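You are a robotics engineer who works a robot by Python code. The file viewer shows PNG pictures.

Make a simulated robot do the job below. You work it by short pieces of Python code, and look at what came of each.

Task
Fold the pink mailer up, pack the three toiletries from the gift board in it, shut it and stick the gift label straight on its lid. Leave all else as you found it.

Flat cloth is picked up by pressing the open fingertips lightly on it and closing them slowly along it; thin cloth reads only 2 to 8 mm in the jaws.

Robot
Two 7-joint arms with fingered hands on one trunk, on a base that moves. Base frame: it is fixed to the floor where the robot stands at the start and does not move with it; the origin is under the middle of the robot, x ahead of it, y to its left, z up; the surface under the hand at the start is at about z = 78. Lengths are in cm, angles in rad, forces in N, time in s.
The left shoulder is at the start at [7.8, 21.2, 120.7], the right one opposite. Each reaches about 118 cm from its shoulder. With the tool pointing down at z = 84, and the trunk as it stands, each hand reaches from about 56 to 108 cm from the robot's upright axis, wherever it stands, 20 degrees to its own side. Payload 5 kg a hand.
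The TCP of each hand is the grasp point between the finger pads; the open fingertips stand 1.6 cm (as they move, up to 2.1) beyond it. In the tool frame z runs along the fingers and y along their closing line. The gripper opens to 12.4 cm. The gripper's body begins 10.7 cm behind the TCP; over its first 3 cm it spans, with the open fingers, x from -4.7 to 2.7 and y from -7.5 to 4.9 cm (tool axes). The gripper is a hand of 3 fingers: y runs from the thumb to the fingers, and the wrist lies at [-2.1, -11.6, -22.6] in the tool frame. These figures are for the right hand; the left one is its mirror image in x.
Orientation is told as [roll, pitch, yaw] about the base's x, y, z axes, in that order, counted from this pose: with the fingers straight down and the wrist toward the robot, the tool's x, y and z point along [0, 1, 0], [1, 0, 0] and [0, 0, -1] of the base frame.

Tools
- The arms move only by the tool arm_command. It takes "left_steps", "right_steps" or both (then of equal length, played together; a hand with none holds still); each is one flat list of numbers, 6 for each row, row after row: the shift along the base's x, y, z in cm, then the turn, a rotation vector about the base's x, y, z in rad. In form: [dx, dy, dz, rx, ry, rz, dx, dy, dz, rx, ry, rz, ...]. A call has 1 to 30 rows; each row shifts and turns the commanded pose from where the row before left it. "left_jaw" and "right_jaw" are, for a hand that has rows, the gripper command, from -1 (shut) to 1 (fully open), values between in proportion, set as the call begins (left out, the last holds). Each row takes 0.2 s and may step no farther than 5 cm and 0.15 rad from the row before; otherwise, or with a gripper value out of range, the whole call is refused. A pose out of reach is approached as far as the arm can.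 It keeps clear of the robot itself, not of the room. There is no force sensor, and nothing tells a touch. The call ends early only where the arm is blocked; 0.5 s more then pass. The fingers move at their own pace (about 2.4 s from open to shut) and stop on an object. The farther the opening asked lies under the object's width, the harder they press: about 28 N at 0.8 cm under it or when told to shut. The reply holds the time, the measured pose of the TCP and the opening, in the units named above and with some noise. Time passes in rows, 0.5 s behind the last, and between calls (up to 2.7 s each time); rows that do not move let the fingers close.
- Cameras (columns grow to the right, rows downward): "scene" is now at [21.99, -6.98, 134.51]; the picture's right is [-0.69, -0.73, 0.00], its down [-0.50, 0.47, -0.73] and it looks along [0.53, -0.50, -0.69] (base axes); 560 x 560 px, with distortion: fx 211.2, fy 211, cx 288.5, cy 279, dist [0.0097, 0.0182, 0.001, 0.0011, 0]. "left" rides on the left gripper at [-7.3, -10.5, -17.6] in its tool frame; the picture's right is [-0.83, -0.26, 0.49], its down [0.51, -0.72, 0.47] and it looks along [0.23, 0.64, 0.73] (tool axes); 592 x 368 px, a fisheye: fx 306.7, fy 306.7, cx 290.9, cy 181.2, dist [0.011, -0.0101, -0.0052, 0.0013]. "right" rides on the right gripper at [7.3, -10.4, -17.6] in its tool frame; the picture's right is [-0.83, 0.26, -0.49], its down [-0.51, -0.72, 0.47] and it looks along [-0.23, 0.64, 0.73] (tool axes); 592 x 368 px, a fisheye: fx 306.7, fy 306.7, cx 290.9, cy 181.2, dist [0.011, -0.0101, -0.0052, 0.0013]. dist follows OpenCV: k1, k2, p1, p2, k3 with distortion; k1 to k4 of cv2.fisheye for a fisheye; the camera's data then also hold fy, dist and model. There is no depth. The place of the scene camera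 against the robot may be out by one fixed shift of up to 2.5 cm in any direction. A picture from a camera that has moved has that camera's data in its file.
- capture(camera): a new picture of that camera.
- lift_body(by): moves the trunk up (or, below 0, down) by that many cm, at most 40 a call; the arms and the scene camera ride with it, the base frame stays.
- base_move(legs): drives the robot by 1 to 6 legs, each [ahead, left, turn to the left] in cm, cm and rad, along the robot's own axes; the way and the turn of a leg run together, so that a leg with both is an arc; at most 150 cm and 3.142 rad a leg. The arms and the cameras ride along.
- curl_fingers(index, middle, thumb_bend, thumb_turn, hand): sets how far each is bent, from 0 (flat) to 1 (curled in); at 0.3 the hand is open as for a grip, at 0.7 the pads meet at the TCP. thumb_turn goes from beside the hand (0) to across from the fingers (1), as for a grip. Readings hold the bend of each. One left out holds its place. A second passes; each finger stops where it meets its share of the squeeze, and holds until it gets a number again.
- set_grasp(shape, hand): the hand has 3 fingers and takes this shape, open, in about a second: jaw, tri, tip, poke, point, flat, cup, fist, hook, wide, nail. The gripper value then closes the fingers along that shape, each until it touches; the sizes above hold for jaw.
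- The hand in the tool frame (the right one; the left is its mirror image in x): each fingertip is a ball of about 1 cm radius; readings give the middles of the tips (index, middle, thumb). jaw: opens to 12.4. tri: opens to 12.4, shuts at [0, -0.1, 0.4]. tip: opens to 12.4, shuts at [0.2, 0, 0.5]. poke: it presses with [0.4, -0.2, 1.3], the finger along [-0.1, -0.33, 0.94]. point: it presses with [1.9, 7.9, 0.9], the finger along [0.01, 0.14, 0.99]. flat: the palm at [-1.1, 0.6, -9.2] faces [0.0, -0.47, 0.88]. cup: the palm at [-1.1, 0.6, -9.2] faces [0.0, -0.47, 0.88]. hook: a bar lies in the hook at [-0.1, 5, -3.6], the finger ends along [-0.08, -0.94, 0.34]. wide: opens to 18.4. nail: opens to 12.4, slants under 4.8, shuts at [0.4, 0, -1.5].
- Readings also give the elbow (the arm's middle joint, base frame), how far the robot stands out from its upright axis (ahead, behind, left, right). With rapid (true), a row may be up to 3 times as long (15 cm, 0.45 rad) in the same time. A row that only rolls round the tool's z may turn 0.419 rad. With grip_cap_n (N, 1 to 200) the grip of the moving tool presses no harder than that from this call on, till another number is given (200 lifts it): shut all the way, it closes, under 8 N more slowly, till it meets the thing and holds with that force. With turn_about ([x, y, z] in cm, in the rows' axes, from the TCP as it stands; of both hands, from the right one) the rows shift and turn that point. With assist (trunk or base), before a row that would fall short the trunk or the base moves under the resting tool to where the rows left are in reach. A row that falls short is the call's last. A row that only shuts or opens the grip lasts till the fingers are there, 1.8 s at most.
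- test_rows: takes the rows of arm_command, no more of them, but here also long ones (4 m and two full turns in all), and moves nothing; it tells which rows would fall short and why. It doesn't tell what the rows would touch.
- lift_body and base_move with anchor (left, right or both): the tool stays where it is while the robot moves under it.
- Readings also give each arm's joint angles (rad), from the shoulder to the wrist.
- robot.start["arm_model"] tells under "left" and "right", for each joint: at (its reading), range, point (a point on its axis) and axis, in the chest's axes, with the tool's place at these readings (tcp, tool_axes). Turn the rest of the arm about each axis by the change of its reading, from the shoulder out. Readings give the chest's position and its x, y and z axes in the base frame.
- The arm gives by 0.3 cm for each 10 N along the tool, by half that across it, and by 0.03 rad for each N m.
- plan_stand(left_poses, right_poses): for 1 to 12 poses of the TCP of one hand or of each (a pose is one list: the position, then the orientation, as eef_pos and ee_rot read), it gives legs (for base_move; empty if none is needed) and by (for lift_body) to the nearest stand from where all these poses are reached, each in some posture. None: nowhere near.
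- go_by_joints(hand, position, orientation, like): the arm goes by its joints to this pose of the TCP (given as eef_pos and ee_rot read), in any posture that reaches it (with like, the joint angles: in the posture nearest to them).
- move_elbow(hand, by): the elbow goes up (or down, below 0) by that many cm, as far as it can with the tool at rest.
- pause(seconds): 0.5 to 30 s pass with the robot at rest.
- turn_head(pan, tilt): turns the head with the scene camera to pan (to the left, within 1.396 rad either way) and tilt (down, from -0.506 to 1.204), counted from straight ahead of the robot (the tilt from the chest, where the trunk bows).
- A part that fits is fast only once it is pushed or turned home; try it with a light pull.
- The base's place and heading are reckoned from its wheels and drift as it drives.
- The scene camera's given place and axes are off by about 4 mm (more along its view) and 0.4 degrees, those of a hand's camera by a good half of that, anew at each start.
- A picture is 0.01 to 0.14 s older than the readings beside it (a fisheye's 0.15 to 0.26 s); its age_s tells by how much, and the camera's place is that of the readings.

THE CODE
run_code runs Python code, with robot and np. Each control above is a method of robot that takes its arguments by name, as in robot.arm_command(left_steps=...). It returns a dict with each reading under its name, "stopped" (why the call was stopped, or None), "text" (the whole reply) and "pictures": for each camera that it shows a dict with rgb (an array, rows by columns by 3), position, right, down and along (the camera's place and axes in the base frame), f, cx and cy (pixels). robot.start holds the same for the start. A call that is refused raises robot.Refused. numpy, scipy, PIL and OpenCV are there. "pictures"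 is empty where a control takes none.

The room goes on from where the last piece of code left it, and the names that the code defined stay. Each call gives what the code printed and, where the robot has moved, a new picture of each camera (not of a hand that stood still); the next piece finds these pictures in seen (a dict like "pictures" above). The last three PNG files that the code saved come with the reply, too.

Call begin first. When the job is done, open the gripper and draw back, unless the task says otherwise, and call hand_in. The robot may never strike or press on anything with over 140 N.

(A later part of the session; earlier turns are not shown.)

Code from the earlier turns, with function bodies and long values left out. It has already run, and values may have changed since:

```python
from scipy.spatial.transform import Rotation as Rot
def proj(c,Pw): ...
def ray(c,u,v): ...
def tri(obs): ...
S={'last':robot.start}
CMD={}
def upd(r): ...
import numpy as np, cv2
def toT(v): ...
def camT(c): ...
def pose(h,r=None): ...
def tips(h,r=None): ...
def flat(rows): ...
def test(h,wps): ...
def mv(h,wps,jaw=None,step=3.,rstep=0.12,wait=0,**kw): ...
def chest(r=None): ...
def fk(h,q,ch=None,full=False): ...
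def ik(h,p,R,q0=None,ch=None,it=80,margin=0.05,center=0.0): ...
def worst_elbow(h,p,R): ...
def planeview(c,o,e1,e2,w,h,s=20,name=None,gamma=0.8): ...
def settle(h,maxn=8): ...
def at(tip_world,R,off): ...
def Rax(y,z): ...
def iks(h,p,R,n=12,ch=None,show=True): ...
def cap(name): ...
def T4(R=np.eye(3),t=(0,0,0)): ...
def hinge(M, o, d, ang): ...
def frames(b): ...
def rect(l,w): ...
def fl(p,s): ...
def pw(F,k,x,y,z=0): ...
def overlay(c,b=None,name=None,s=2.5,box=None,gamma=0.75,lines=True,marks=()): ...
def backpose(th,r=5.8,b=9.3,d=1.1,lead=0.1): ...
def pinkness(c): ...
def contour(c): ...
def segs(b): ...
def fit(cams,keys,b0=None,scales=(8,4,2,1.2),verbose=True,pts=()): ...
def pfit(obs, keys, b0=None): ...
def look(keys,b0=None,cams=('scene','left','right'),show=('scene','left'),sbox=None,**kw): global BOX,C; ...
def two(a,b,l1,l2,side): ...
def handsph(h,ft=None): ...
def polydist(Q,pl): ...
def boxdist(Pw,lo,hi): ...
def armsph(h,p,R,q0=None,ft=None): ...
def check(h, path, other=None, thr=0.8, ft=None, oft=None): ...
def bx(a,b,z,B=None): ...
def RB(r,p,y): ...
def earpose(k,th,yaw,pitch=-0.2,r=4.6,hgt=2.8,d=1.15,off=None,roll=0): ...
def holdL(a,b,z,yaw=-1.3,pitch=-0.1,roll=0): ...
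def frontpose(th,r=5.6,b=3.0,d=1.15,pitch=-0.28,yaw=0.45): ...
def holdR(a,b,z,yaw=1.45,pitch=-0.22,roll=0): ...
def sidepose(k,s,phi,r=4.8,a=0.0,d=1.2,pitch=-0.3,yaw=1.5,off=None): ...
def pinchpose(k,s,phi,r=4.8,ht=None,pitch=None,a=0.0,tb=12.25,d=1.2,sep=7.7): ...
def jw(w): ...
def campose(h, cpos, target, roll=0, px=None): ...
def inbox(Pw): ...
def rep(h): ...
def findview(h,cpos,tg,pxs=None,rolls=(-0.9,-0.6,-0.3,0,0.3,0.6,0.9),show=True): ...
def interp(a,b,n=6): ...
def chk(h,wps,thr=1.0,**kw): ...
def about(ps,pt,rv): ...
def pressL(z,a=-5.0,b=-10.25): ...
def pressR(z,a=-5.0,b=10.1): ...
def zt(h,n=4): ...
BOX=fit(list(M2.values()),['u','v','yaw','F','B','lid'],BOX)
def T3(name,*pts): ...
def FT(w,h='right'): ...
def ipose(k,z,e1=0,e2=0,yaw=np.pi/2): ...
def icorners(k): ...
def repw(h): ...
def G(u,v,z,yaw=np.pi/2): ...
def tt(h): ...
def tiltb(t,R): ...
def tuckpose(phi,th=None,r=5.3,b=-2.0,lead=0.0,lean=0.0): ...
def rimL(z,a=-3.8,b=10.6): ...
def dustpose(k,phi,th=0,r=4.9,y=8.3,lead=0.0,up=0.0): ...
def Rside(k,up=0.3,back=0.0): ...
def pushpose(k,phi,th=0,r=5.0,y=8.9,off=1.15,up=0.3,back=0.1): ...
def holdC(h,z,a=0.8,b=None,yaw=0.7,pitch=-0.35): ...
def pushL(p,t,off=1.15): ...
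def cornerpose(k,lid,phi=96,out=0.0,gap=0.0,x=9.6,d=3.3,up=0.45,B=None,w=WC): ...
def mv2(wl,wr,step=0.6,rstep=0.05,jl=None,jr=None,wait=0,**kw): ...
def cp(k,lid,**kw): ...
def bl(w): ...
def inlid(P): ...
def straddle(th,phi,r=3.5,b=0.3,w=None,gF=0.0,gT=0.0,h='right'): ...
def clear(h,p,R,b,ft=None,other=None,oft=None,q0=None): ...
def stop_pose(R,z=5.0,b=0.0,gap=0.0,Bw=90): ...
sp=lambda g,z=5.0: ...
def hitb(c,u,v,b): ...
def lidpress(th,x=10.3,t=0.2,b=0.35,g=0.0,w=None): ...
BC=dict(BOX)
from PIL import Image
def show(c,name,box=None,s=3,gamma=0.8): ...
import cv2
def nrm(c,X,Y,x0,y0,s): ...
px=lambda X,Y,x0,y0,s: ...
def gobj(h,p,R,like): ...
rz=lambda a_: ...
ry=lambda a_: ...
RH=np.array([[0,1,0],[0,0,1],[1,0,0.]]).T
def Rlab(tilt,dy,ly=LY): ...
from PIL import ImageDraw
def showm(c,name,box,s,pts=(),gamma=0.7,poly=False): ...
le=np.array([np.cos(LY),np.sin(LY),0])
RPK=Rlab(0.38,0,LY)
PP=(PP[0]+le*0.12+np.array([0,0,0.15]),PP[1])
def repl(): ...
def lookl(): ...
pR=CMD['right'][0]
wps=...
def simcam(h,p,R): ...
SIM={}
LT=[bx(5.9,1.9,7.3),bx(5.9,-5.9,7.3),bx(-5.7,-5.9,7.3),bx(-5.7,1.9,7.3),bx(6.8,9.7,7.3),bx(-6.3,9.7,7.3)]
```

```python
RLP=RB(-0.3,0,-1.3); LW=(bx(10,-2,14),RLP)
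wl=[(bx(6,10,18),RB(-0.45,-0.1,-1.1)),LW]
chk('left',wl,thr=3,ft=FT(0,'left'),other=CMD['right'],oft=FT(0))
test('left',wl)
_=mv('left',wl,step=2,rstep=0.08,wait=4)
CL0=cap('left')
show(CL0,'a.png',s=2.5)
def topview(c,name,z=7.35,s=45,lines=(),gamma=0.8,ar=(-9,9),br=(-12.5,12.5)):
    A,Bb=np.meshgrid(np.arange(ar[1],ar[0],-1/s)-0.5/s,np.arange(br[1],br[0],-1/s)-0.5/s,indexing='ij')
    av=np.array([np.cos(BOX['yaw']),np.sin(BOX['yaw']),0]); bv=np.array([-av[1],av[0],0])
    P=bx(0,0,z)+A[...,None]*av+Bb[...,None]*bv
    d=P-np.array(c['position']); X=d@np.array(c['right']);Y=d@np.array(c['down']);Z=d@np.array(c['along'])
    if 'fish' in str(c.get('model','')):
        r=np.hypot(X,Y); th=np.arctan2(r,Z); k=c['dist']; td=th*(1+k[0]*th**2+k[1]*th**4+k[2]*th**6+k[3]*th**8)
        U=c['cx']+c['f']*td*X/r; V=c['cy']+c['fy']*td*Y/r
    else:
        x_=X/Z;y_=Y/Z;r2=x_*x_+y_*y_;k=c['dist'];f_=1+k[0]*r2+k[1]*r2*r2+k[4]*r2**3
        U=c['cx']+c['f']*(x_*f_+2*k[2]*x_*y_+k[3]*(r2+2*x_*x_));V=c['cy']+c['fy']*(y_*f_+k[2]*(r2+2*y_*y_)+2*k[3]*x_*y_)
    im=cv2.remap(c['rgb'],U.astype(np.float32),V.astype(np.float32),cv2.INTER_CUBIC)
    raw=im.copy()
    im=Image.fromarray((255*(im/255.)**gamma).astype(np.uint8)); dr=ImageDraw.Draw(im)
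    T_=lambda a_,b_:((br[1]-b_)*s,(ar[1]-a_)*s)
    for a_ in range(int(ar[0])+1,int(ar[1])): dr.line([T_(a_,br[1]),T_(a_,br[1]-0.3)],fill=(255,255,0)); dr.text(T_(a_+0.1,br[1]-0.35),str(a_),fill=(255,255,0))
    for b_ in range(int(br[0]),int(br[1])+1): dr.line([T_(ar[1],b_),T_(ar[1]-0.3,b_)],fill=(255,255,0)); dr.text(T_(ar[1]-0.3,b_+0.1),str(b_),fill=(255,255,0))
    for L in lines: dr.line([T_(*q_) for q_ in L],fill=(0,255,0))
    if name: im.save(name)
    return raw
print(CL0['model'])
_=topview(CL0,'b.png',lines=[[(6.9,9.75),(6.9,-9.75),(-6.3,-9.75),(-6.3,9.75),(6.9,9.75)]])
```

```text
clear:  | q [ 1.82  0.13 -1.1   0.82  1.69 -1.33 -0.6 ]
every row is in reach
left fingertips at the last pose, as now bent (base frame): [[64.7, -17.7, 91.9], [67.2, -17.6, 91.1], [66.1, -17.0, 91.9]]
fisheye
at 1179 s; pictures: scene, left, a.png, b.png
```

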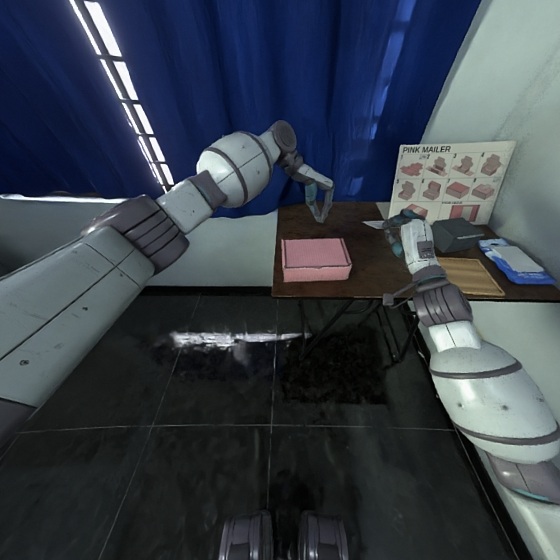

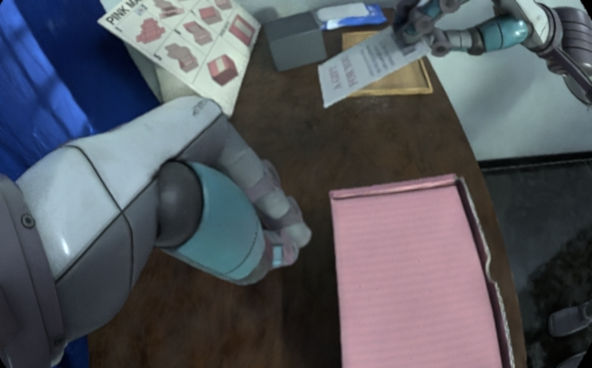

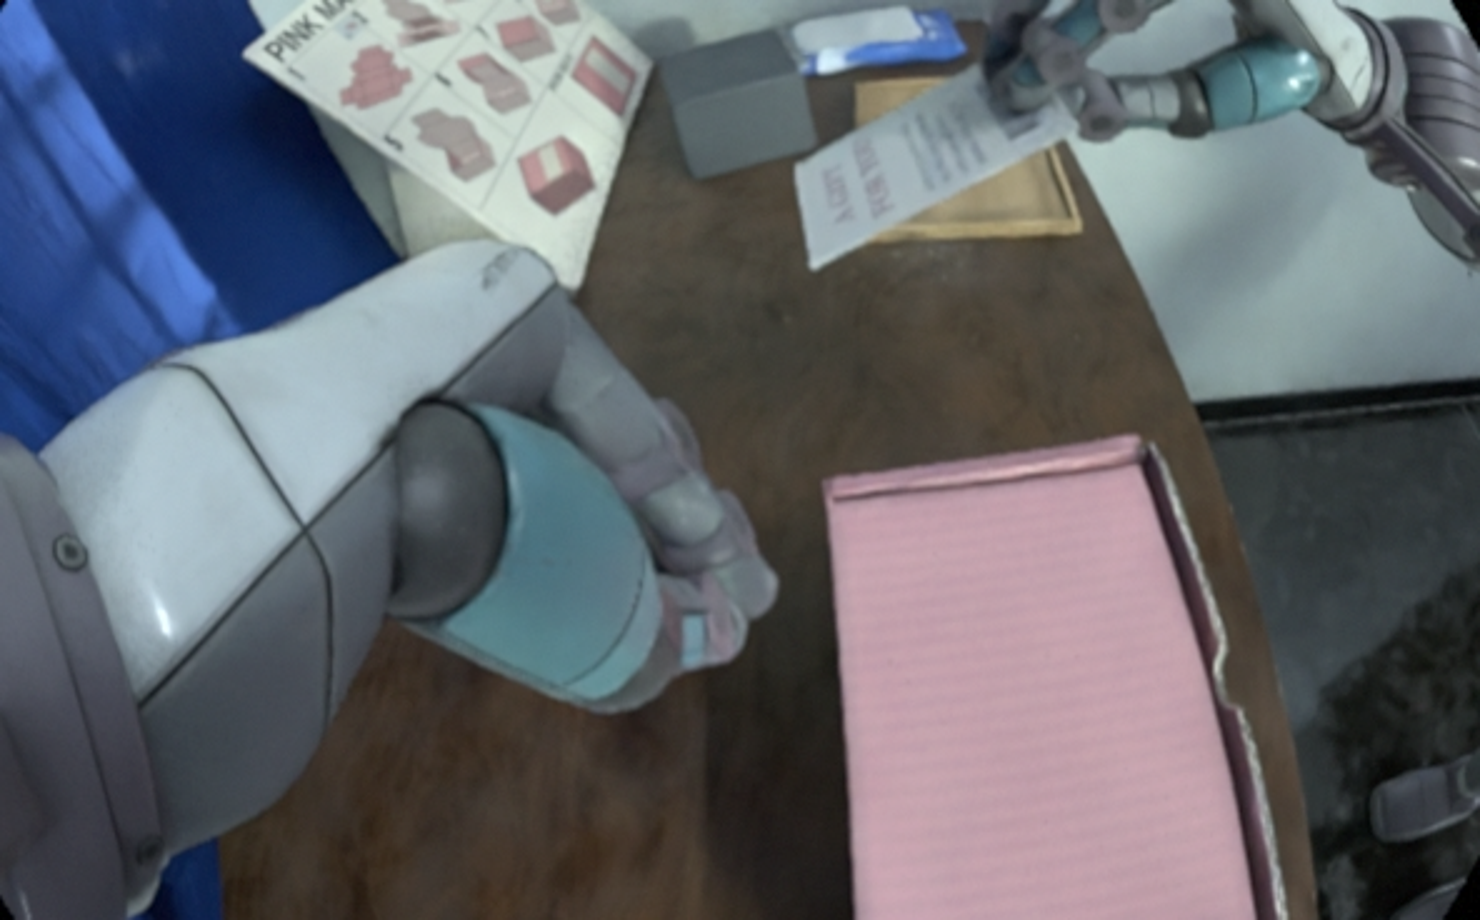

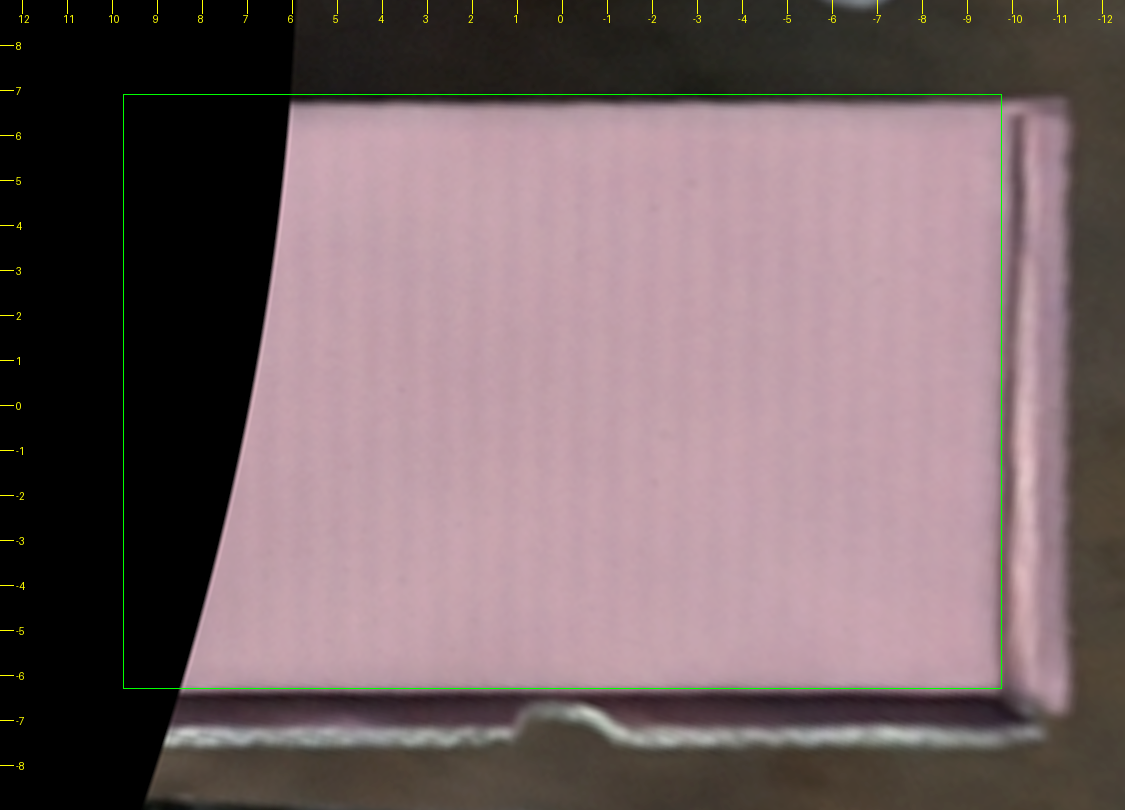

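```python
CR0=cap('right'); pR,RR_=pose('right')
o3={'nearL':[(CL0,*px(1078,131,0,0,2.5)),(CR0,*px(636,543,0,0,2.5))],'farL':[(CL0,*px(814,270,0,0,2.5)),(CR0,*px(517,667,0,0,2.5))],'farR':[(CL0,*px(796,165,0,0,2.5)),(CR0,*px(686,750,0,0,2.5))]}
LH={}
for k,o_ in o3.items():
    P_,e_=tri(o_); LH[k]=RR_.T@(P_-pR); print(k,np.round(P_,2),np.round(e_,1).tolist(),'tool',np.round(LH[k],2))
print(np.linalg.norm(LH['farL']-LH['nearL']),np.linalg.norm(LH['farL']-LH['farR']))
showm(CR0,'a.png',(190,200,330,310),8,gamma=0.6)
showm(CL0,'b.png',(300,0,470,120),7,gamma=0.9)
```

```text
nearL [ 54.32 -14.47  97.22] [[-0.0, 0.2], [0.3, -0.2]] tool [ 3.76 -0.09 -0.32]
farL [ 64.56 -13.74  92.66] [[0.1, 0.6], [0.6, -0.2]] tool [ 3.66 -0.71 10.89]
farR [ 65.08 -21.39  92.76] [[0.0, 1.1], [1.1, -0.7]] tool [-4.   -0.69 10.77]
11.234340541361613 7.666916632268047
at 1181 s; pictures: a.png, b.png
```

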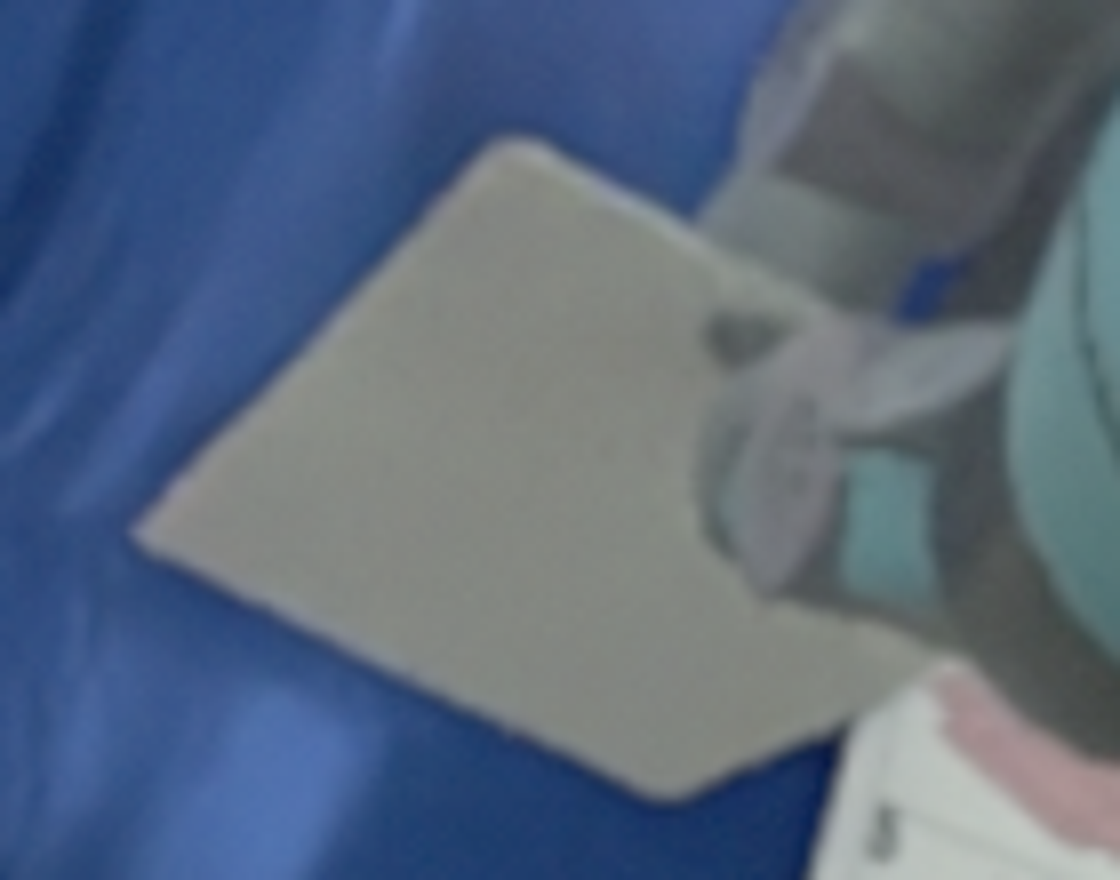

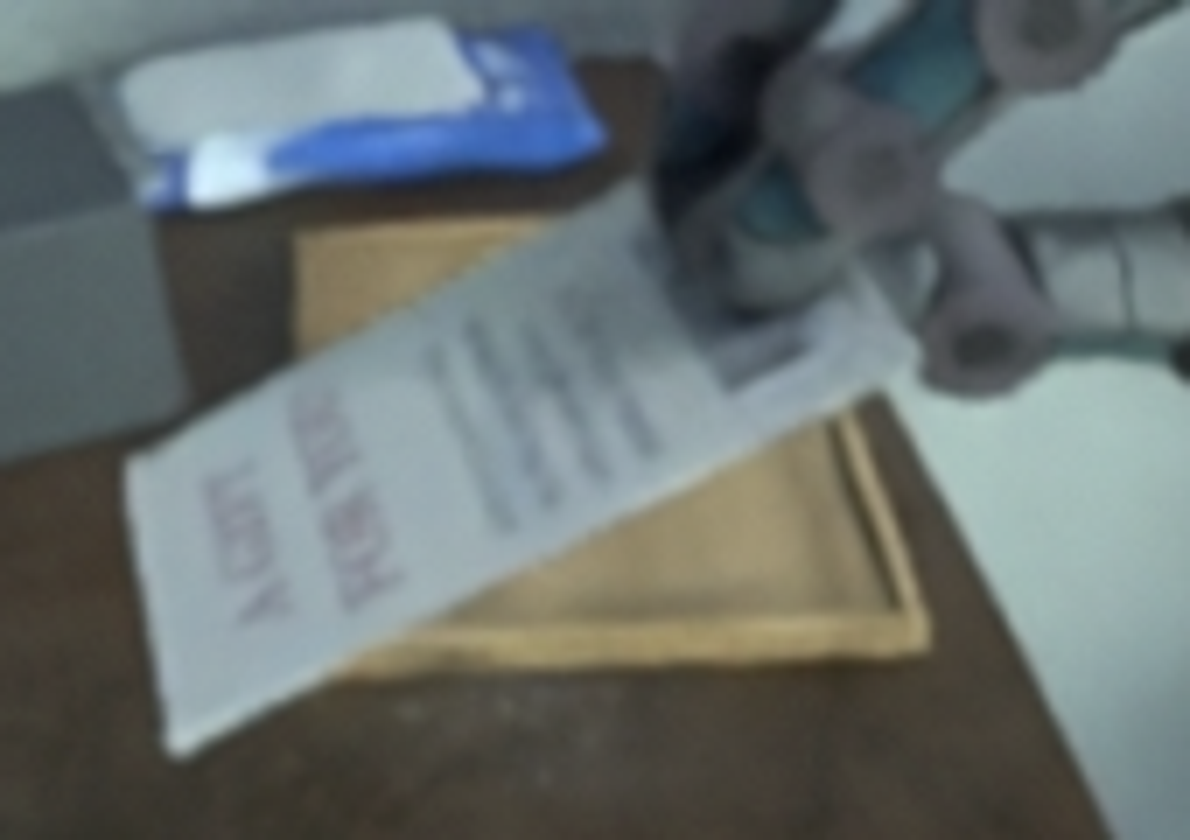

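```python
FAR=np.array([-0.17,-0.70,10.85])
LAB=dict(a=5.85,b=-2.1,dy=0.012,tilt=0.22,roll=0.0)
def labpose(h_,**kw):
    L=dict(LAB,**kw); R=rz(BOX['yaw'])@Rot.from_rotvec([L['roll'],0,0]).as_matrix()@ry(L['tilt'])@rz(L['dy'])@RH
    return at(bx(L['a'],L['b'],7.4+h_),R,FAR)
wps=[labpose(6,b=-10),labpose(4.5),labpose(2.5)]
chk('right',wps+[labpose(0)],thr=2.0,ft=FT(0),other=CMD['left'],oft=FT(0,'left'))
test('right',wps+[labpose(0)])
print(inbox(tips('left')))
```

```text
clear: thb/F 0.9@23, thbtip/lid 1.8@23, thb/lid 1.8@23, thb/tuck 1.9@23 | q [ 0.4  -0.14 -0.02  1.98 -0.71  0.17  0.6 ]
every row is in reach
right fingertips at the last pose, as now bent (base frame): [[52.5, -13.4, 89.3], [52.0, -15.8, 89.3], [51.9, -14.1, 87.8]]
[[ 8.72 -2.81 13.78]
 [11.14 -2.2  13.06]
 [ 9.9  -1.88 13.79]]
at 1183 s; pictures: scene
```

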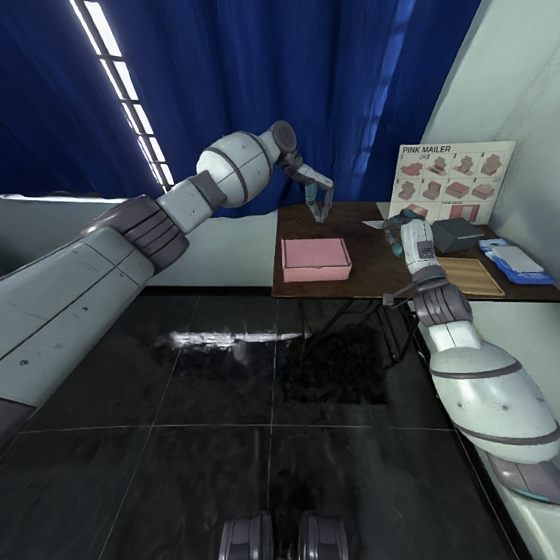

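```python
for w_ in wps:
    r_=mv('right',[w_],step=0.9,rstep=0.03)
    print(np.round(pose('right')[0],1),S['last']['right_joint angles'],np.round(toT(S['last']['right_elbow'])))
    if r_['stopped']: break
_=upd(robot.pause(seconds=0.8))
rep('right')
CL1=cap('left'); CR1=cap('right'); CS1=cap('scene')
pR,RR_=pose('right'); LP=[pR+RR_@v_ for v_ in LH.values()]
print(inbox(np.array(LP)))
showm(CL1,'a.png',(310,130,560,350),5,LP,gamma=0.9)
showm(CR1,'b.png',(130,170,380,368),5,LP,gamma=0.6)
```

```text
[54.2 -8.5 94.8] [0.449, 0.105, -0.014, 2.077, -0.586, -0.012, 0.696] [-12. -14.  73.]
[53.6 -0.4 93.3] [0.428, -0.065, -0.082, 2.058, -0.661, 0.026, 0.588] [-13.  -6.  73.]
[53.7 -0.6 91.1] [0.414, -0.093, -0.058, 2.023, -0.661, 0.087, 0.576] [-13.  -5.  73.]
0.0 [[-3.88, -1.21, 13.7], [-4.04, -3.49, 13.65], [-4.39, -2.09, 12.07]] [0.08 0.05 0.09] [-0.004  0.002  0.001]
[[-4.89  1.74 13.02]
 [ 5.92  1.79  9.94]
 [ 5.9  -5.88 10.  ]]
at 1192 s; pictures: scene, right, a.png, b.png
```

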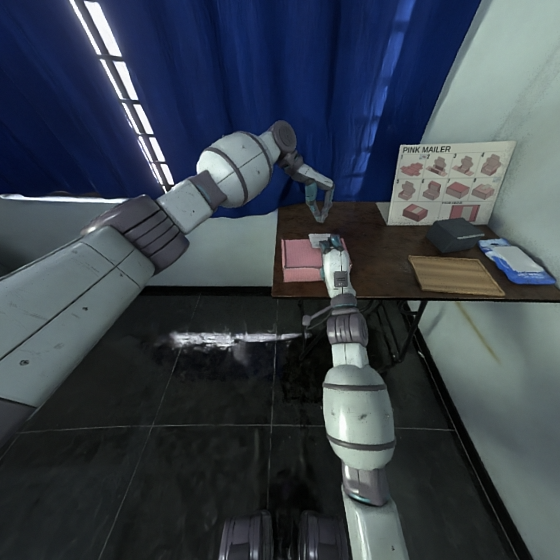

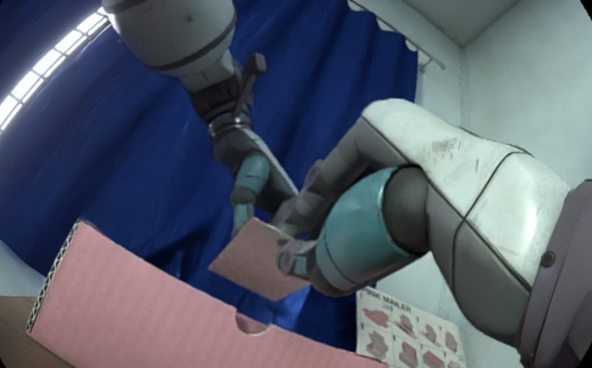

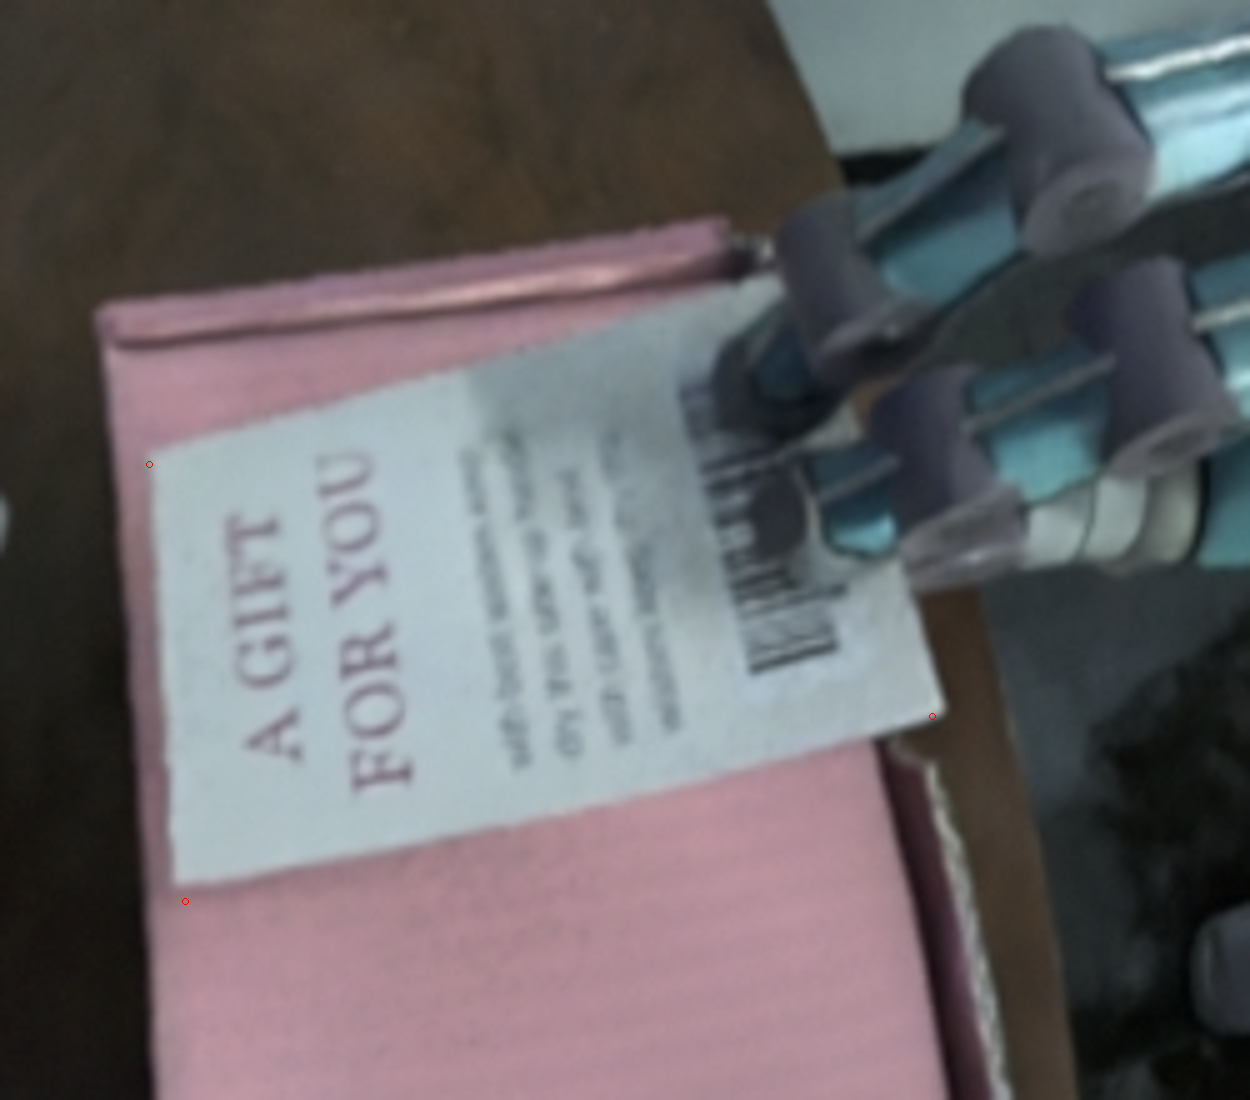

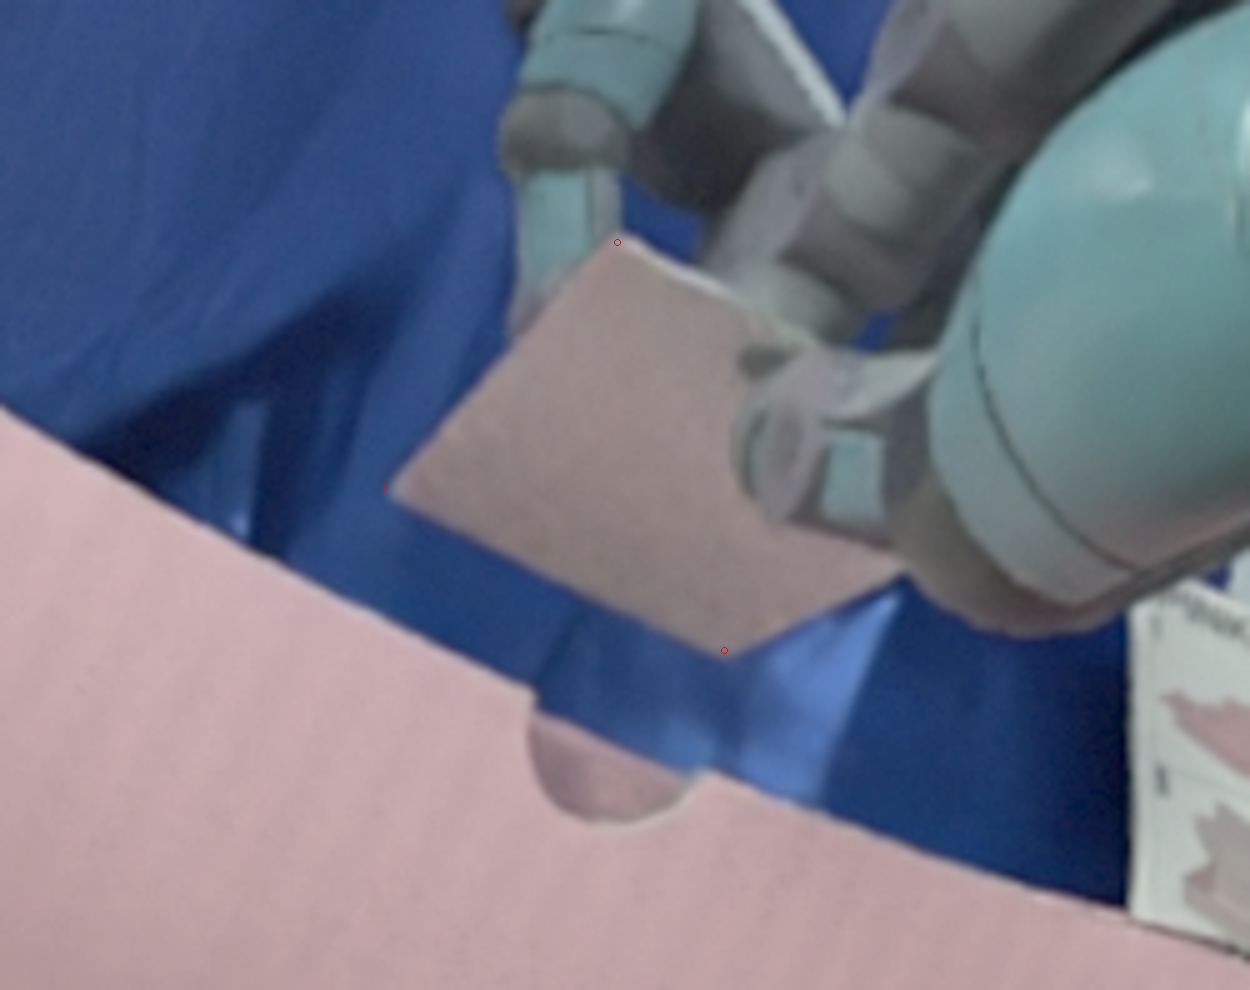

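```python
o3={'nearL':[(CL1,*px(945,713,310,130,5)),(CR1,*px(619,234,130,170,5))],'farL':[(CL1,*px(174,887,310,130,5)),(CR1,*px(386,492,130,170,5))],'farR':[(CL1,*px(149,451,310,130,5)),(CR1,*px(728,662,130,170,5))]}
for k,o_ in o3.items():
    P_,e_=tri(o_); LH[k]=RR_.T@(P_-pR); print(k,inbox(P_),np.round(e_,1).tolist(),'tool',np.round(LH[k],2))
print(np.linalg.norm(LH['farL']-LH['nearL']),np.linalg.norm(LH['farL']-LH['farR']),inbox(CL1['position']))
def edgepts(c,P0,P1,n=25,w=0.5,chan=None,nvec=None):
    # sub-pixel edge along the 3D segment P0-P1, searched along nvec; returns pixel points
    im=c['rgb'].astype(np.float32); g=im[...,1] if chan is None else chan(im)
    out=[]
    for s_ in np.linspace(0.06,0.94,n):
        P=P0+(P1-P0)*s_; ts=np.linspace(-w,w,41)
        a_=np.array(proj(c,P-nvec*w)); b_=np.array(proj(c,P+nvec*w)); UV=a_+(b_-a_)*((ts+w)/(2*w))[:,None]
        val=cv2.remap(g,UV[:,0:1].astype(np.float32),UV[:,1:2].astype(np.float32),cv2.INTER_CUBIC)[:,0]
        d=np.abs(np.gradient(cv2.GaussianBlur(val[:,None],(1,7),1.5)[:,0])); i=int(np.argmax(d)); lo=max(0,i-5); hi=min(41,i+6)
        wt=d[lo:hi]**2; j=(wt*np.arange(lo,hi)).sum()/wt.sum()
        out.append(a_+(b_-a_)*j/40)
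    return np.array(out)
def onplane(c,UV,P0,nrm_):
    o=np.array(c['position']); return np.array([o+ray(c,*uv)*((P0-o)@nrm_)/(ray(c,*uv)@nrm_) for uv in UV])
def linefit(Q,ax):  # ax=0: a as function of b ; ax=1: b as function of a
    x_=Q[:,1-ax]; y_=Q[:,ax]; m=np.ones(len(x_),bool)
    for i in range(3):
        k=np.polyfit(x_[m],y_[m],1); r_=y_-np.polyval(k,x_); m=np.abs(r_)<max(0.03,2*np.std(r_[m]))
    return np.round(k,3), round(float(np.std(r_[m])),3)
def ib(P):
    d=np.array(P)-bx(0,0,0); av=np.array([np.cos(BOX['yaw']),np.sin(BOX['yaw']),0]); bv=np.array([-av[1],av[0],0]); return np.stack([d@av,d@bv,d[...,2]],-1)
avec=np.array([np.cos(BOX['yaw']),np.sin(BOX['yaw']),0]); bvec=np.array([-avec[1],avec[0],0]); zv=np.array([0,0,1.])
gr=lambda im:im[...,1]-im[...,0]*0.8
def measure(c,LP):
    nL,fL,fR=LP; nrm_=np.cross(fL-fR,fL-nL); nrm_/=np.linalg.norm(nrm_)
    print('lid back ',linefit(ib(onplane(c,edgepts(c,bx(6.75,5,7.4),bx(6.75,-9,7.4),w=0.35,nvec=avec,chan=lambda im:im[...,0]),bx(0,0,7.4),zv)),0))
    print('label far',linefit(ib(onplane(c,edgepts(c,fL,fR,w=0.3,nvec=avec,chan=gr),fL,nrm_)),0))
    print('label left',linefit(ib(onplane(c,edgepts(c,fL,fL+(nL-fL)*0.85,w=0.4,nvec=bvec,chan=gr),fL,nrm_)),1))
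    print('label right',linefit(ib(onplane(c,edgepts(c,fR,fR+(nL-fL)*0.6,w=0.4,nvec=bvec,chan=gr),fL,nrm_)),1))
LP=[pR+RR_@LH[k] for k in ('nearL','farL','farR')]
measure(CL1,LP)
```

```text
nearL [-5.07  1.78 13.07] [[-0.0, 0.2], [0.2, 0.1]] tool [ 3.8  -0.08 -0.51]
farL [6.08 1.62 9.91] [[-0.1, 1.0], [0.7, 0.2]] tool [ 3.49 -0.71 11.06]
farR [ 5.91 -6.15  9.84] [[-0.2, 0.8], [0.7, -0.0]] tool [-4.27 -0.85 10.81]
11.590319877568671 7.763463281483531 [ 4.89  7.37 33.06]
lid back  (array([0.   , 6.684]), 0.011)
label far (array([0.026, 6.058]), 0.02)
label left (array([-0.019,  1.635]), 0.011)
label right (array([-0.025, -6.087]), 0.015)
at 1192 s; pictures: none, as the robot has not moved
```

```python
FAR=(LH['farL']+LH['farR'])/2; print(FAR)
LAB.update(dy=0.034,a=5.8,b=-2.12,roll=-0.005)
_=mv('right',[labpose(2.3),labpose(0.8)],step=0.3,rstep=0.01,wait=4)
rep('right'); print(S['last']['right_joint angles'])
CL1=cap('left'); CR1=cap('right')
pR,RR_=pose('right'); LP=[pR+RR_@LH[k] for k in ('nearL','farL','farR')]
print(inbox(np.array(LP)))
measure(CL1,LP)
showm(CL1,'a.png',(310,130,560,350),5,LP,gamma=0.9)
```

```text
[-0.38973846 -0.77917795 10.93232143]
0.0 [[-4.1, -1.1, 12.22], [-4.11, -3.4, 12.13], [-4.58, -1.98, 10.59]] [0.   0.18 0.21] [-0.003 -0.001 -0.   ]
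[0.403, -0.045, -0.079, 1.997, -0.244, 0.112, 0.195]
[[-5.34  1.87 11.59]
 [ 5.82  1.93  8.46]
 [ 5.81 -5.83  8.39]]
lid back  (array([-0.   ,  6.688]), 0.017)
label far (array([-4.000e-03,  5.756e+00]), 0.017)
label left (array([0.006, 1.801]), 0.014)
label right (array([ 0.014, -5.902]), 0.021)
at 1197 s; pictures: scene, right, a.png
```

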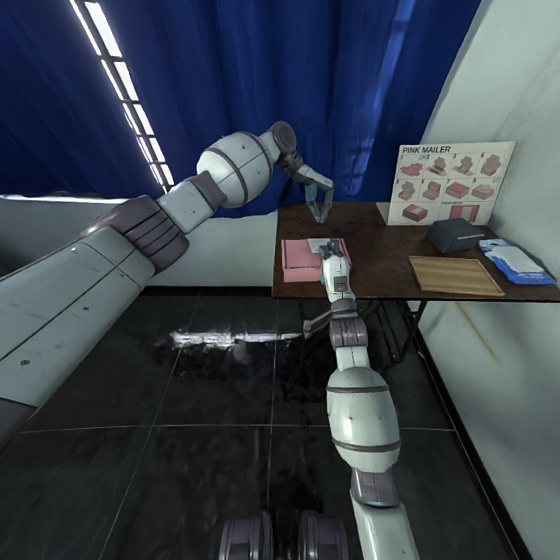

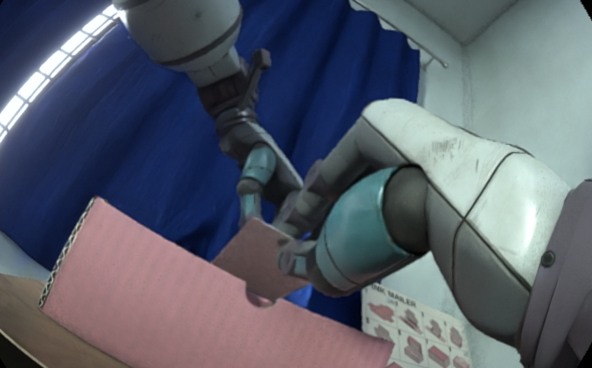

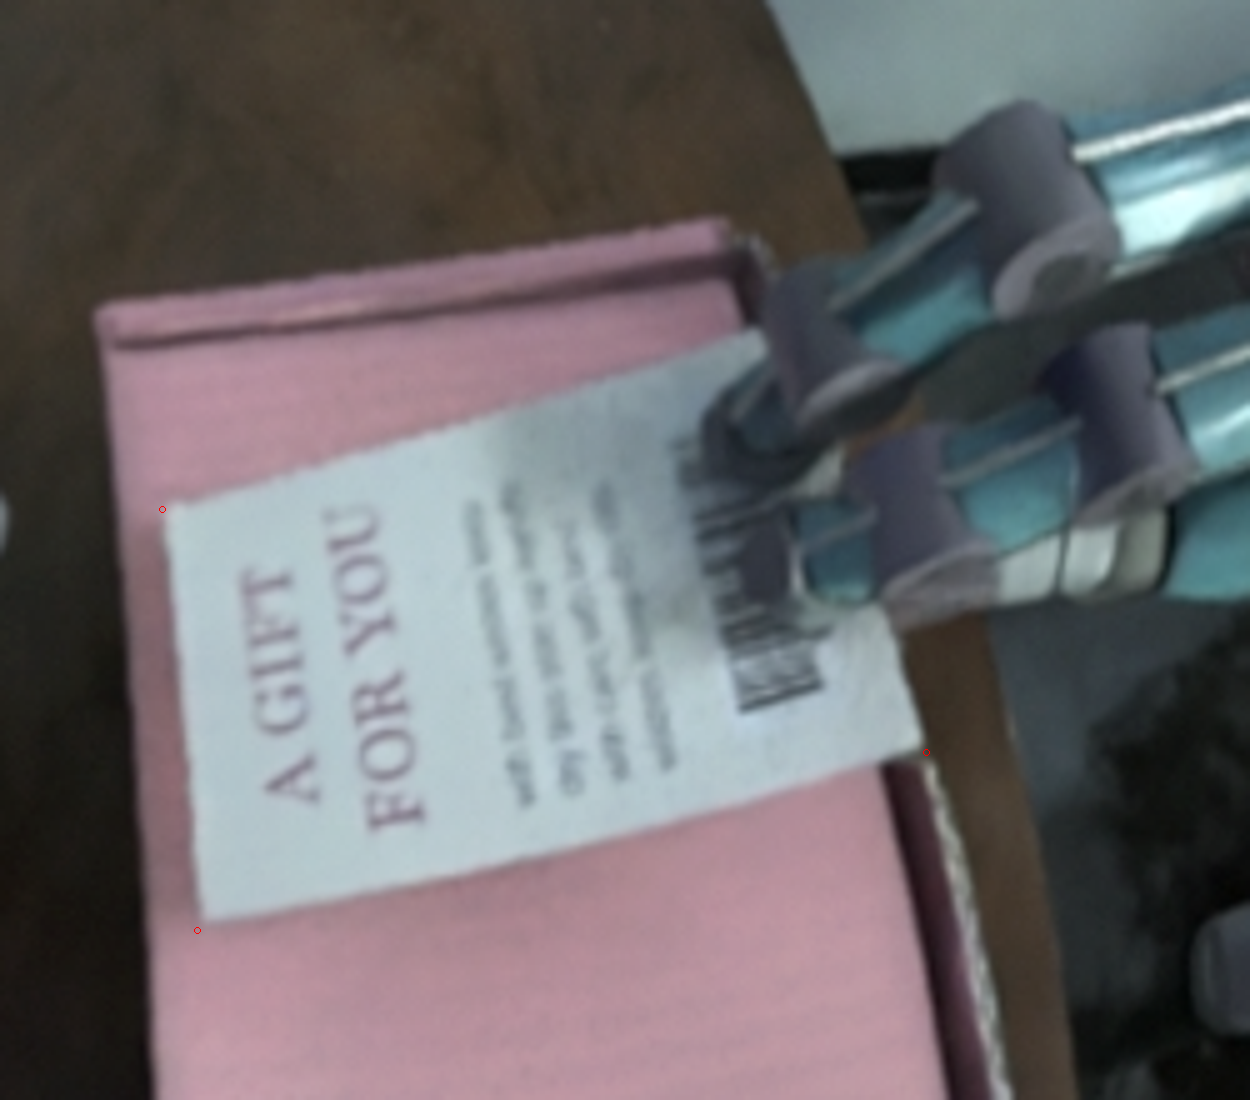

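```python
LAB.update(a=5.87,dy=0.030)
_=mv('right',[labpose(-0.35)],step=0.15,rstep=0.01,wait=4)
rep('right')
CL1=cap('left'); CR1=cap('right')
pR,RR_=pose('right'); LP=[pR+RR_@LH[k] for k in ('nearL','farL','farR')]
print(inbox(np.array(LP)))
measure(CL1,LP)
showm(CL1,'a.png',(310,130,560,350),5,LP,gamma=0.9)
showm(CR1,'b.png',(190,190,350,330),7,gamma=0.6)
```

```text
0.0 [[-3.91, -1.15, 11.14], [-3.93, -3.45, 11.05], [-4.4, -2.04, 9.51]] [0.12 0.09 0.28] [-0.002 -0.001  0.004]
[[-5.16  1.82 10.51]
 [ 6.01  1.88  7.38]
 [ 5.99 -5.89  7.31]]
lid back  (array([-0.   ,  6.685]), 0.013)
label far (array([-5.e-03,  6.e+00]), 0.02)
label left (array([1.000e-03, 1.776e+00]), 0.012)
label right (array([ 0.   , -5.947]), 0.02)
at 1202 s; pictures: scene, right, a.png, b.png
```

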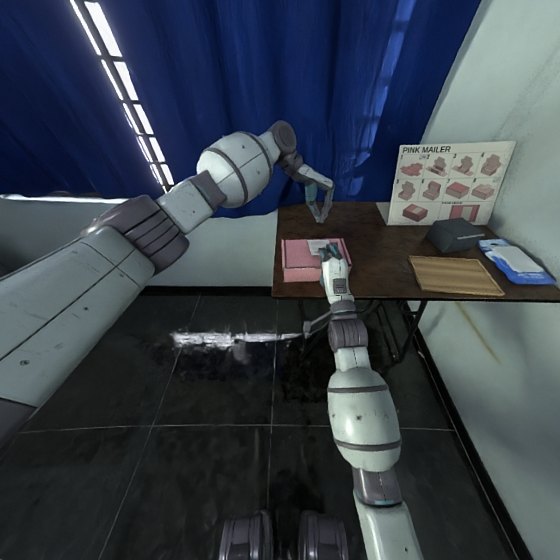

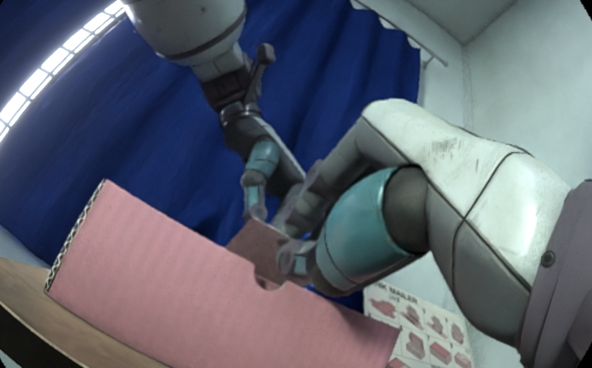

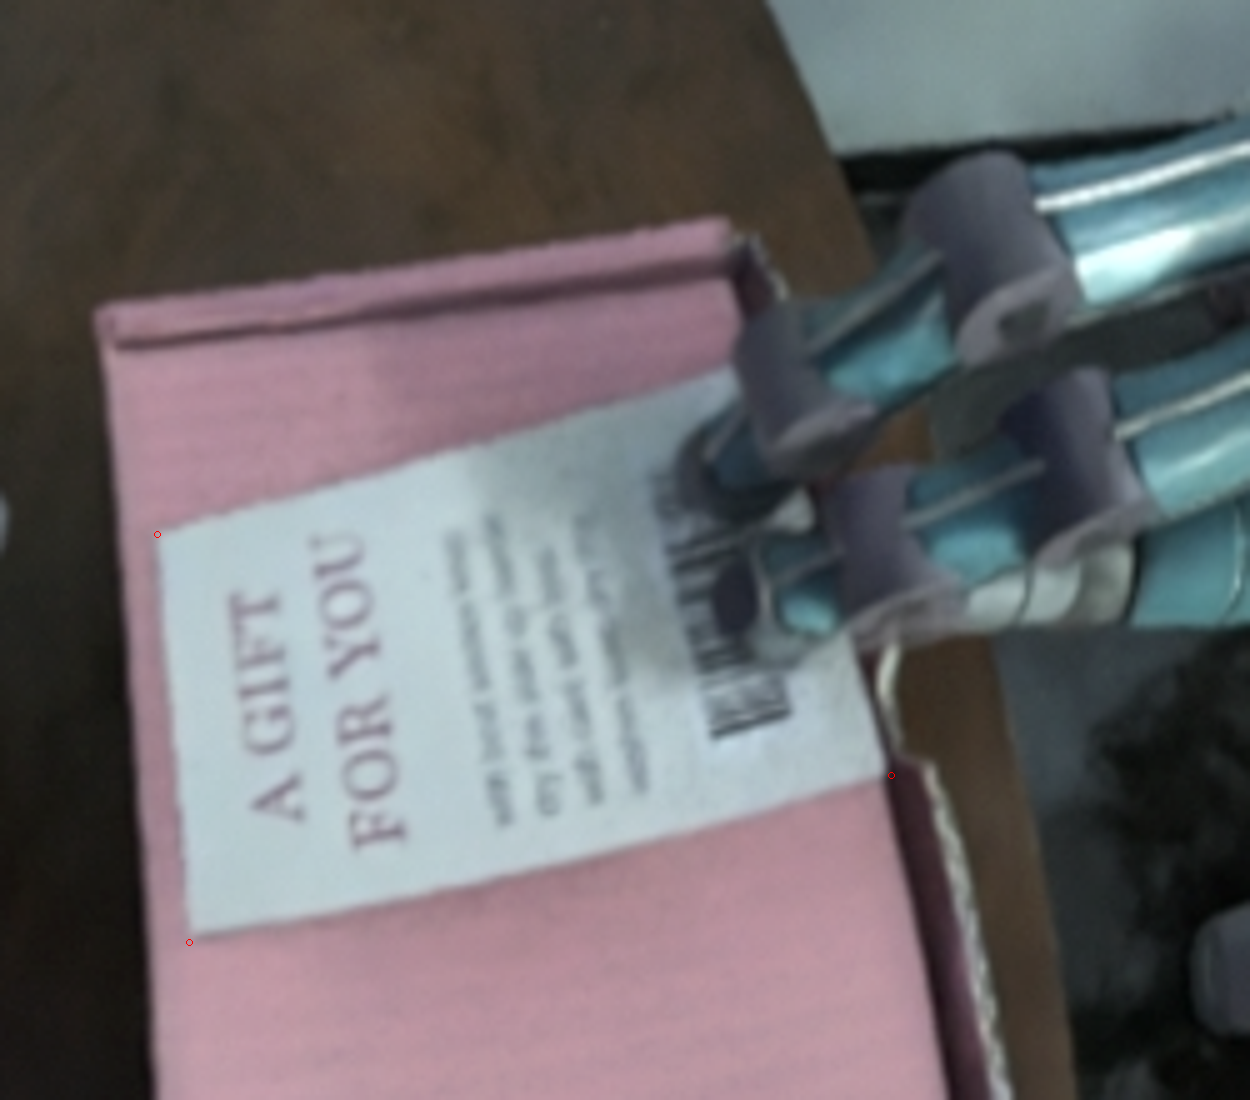

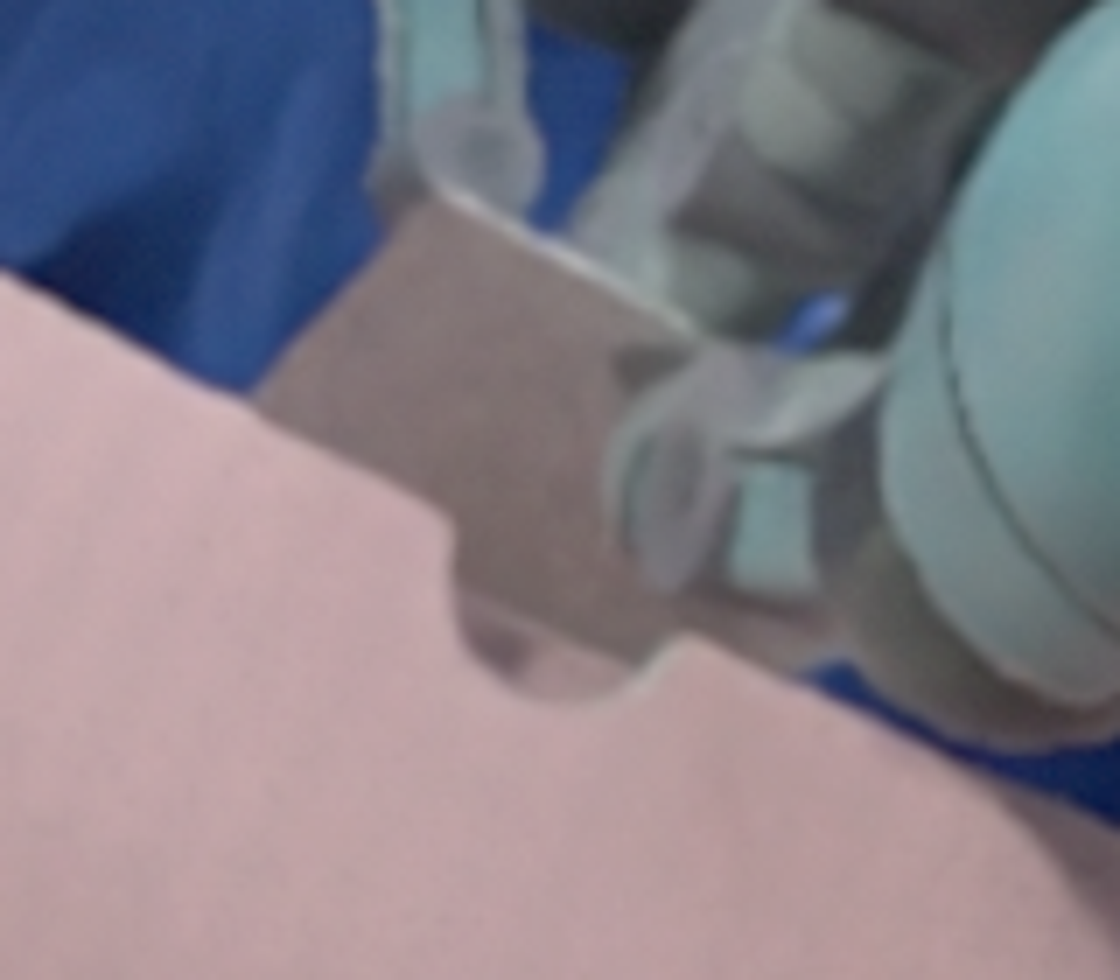

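```python
_=mv('right',[labpose(-0.55,a=5.80)],step=0.15,rstep=0.01,wait=1)
ftL=np.array(S['last']['left_fingertips']); print(ftL)
MID=np.array([1.55,0.7,0.35])
def lpress(a_,b_,z_,R=None): 
    R=RLP if R is None else R
    return bl(at(bx(a_,b_,z_),R,MID))
chk('left',[lpress(5.1,-2.1,11),lpress(5.1,-2.1,8.6)],thr=3,ft=FT(0,'left'),other=CMD['right'],oft=FT(0))
_=mv('left',[lpress(5.1,-2.1,11.5)],step=1.0)
_=mv('left',[lpress(5.1,-2.1,9.3)],step=0.4,wait=2)
rep('left')
CL2=cap('left'); show(CL2,'a.png',s=2.2)
```

```text
[[-0.94  0.51  0.55]
 [ 1.66  0.57  0.5 ]
 [ 0.38 -0.08  0.13]]
  clear: midtip/lid 0.1@11, midtip/B 0.5@11, thbtip/lid 0.8@11, idxtip/lid 1.0@11, mid/lid 1.2@11, mid/B 1.3@11, thb/lid 2.1@11, idx/lid 2.1@11, thbtip/B 2.5@11, idxtip/B 2.8@11 | q [ 1.71  0.25 -1.13  1.12  1.64 -1.25 -0.46]
0.0 [[2.87, -2.67, 9.85], [5.29, -2.06, 9.13], [4.05, -1.73, 9.86]] [-0.16 -0.24  0.06] [ 0.001  0.001 -0.001]
at 1209 s; pictures: scene, left, a.png
```

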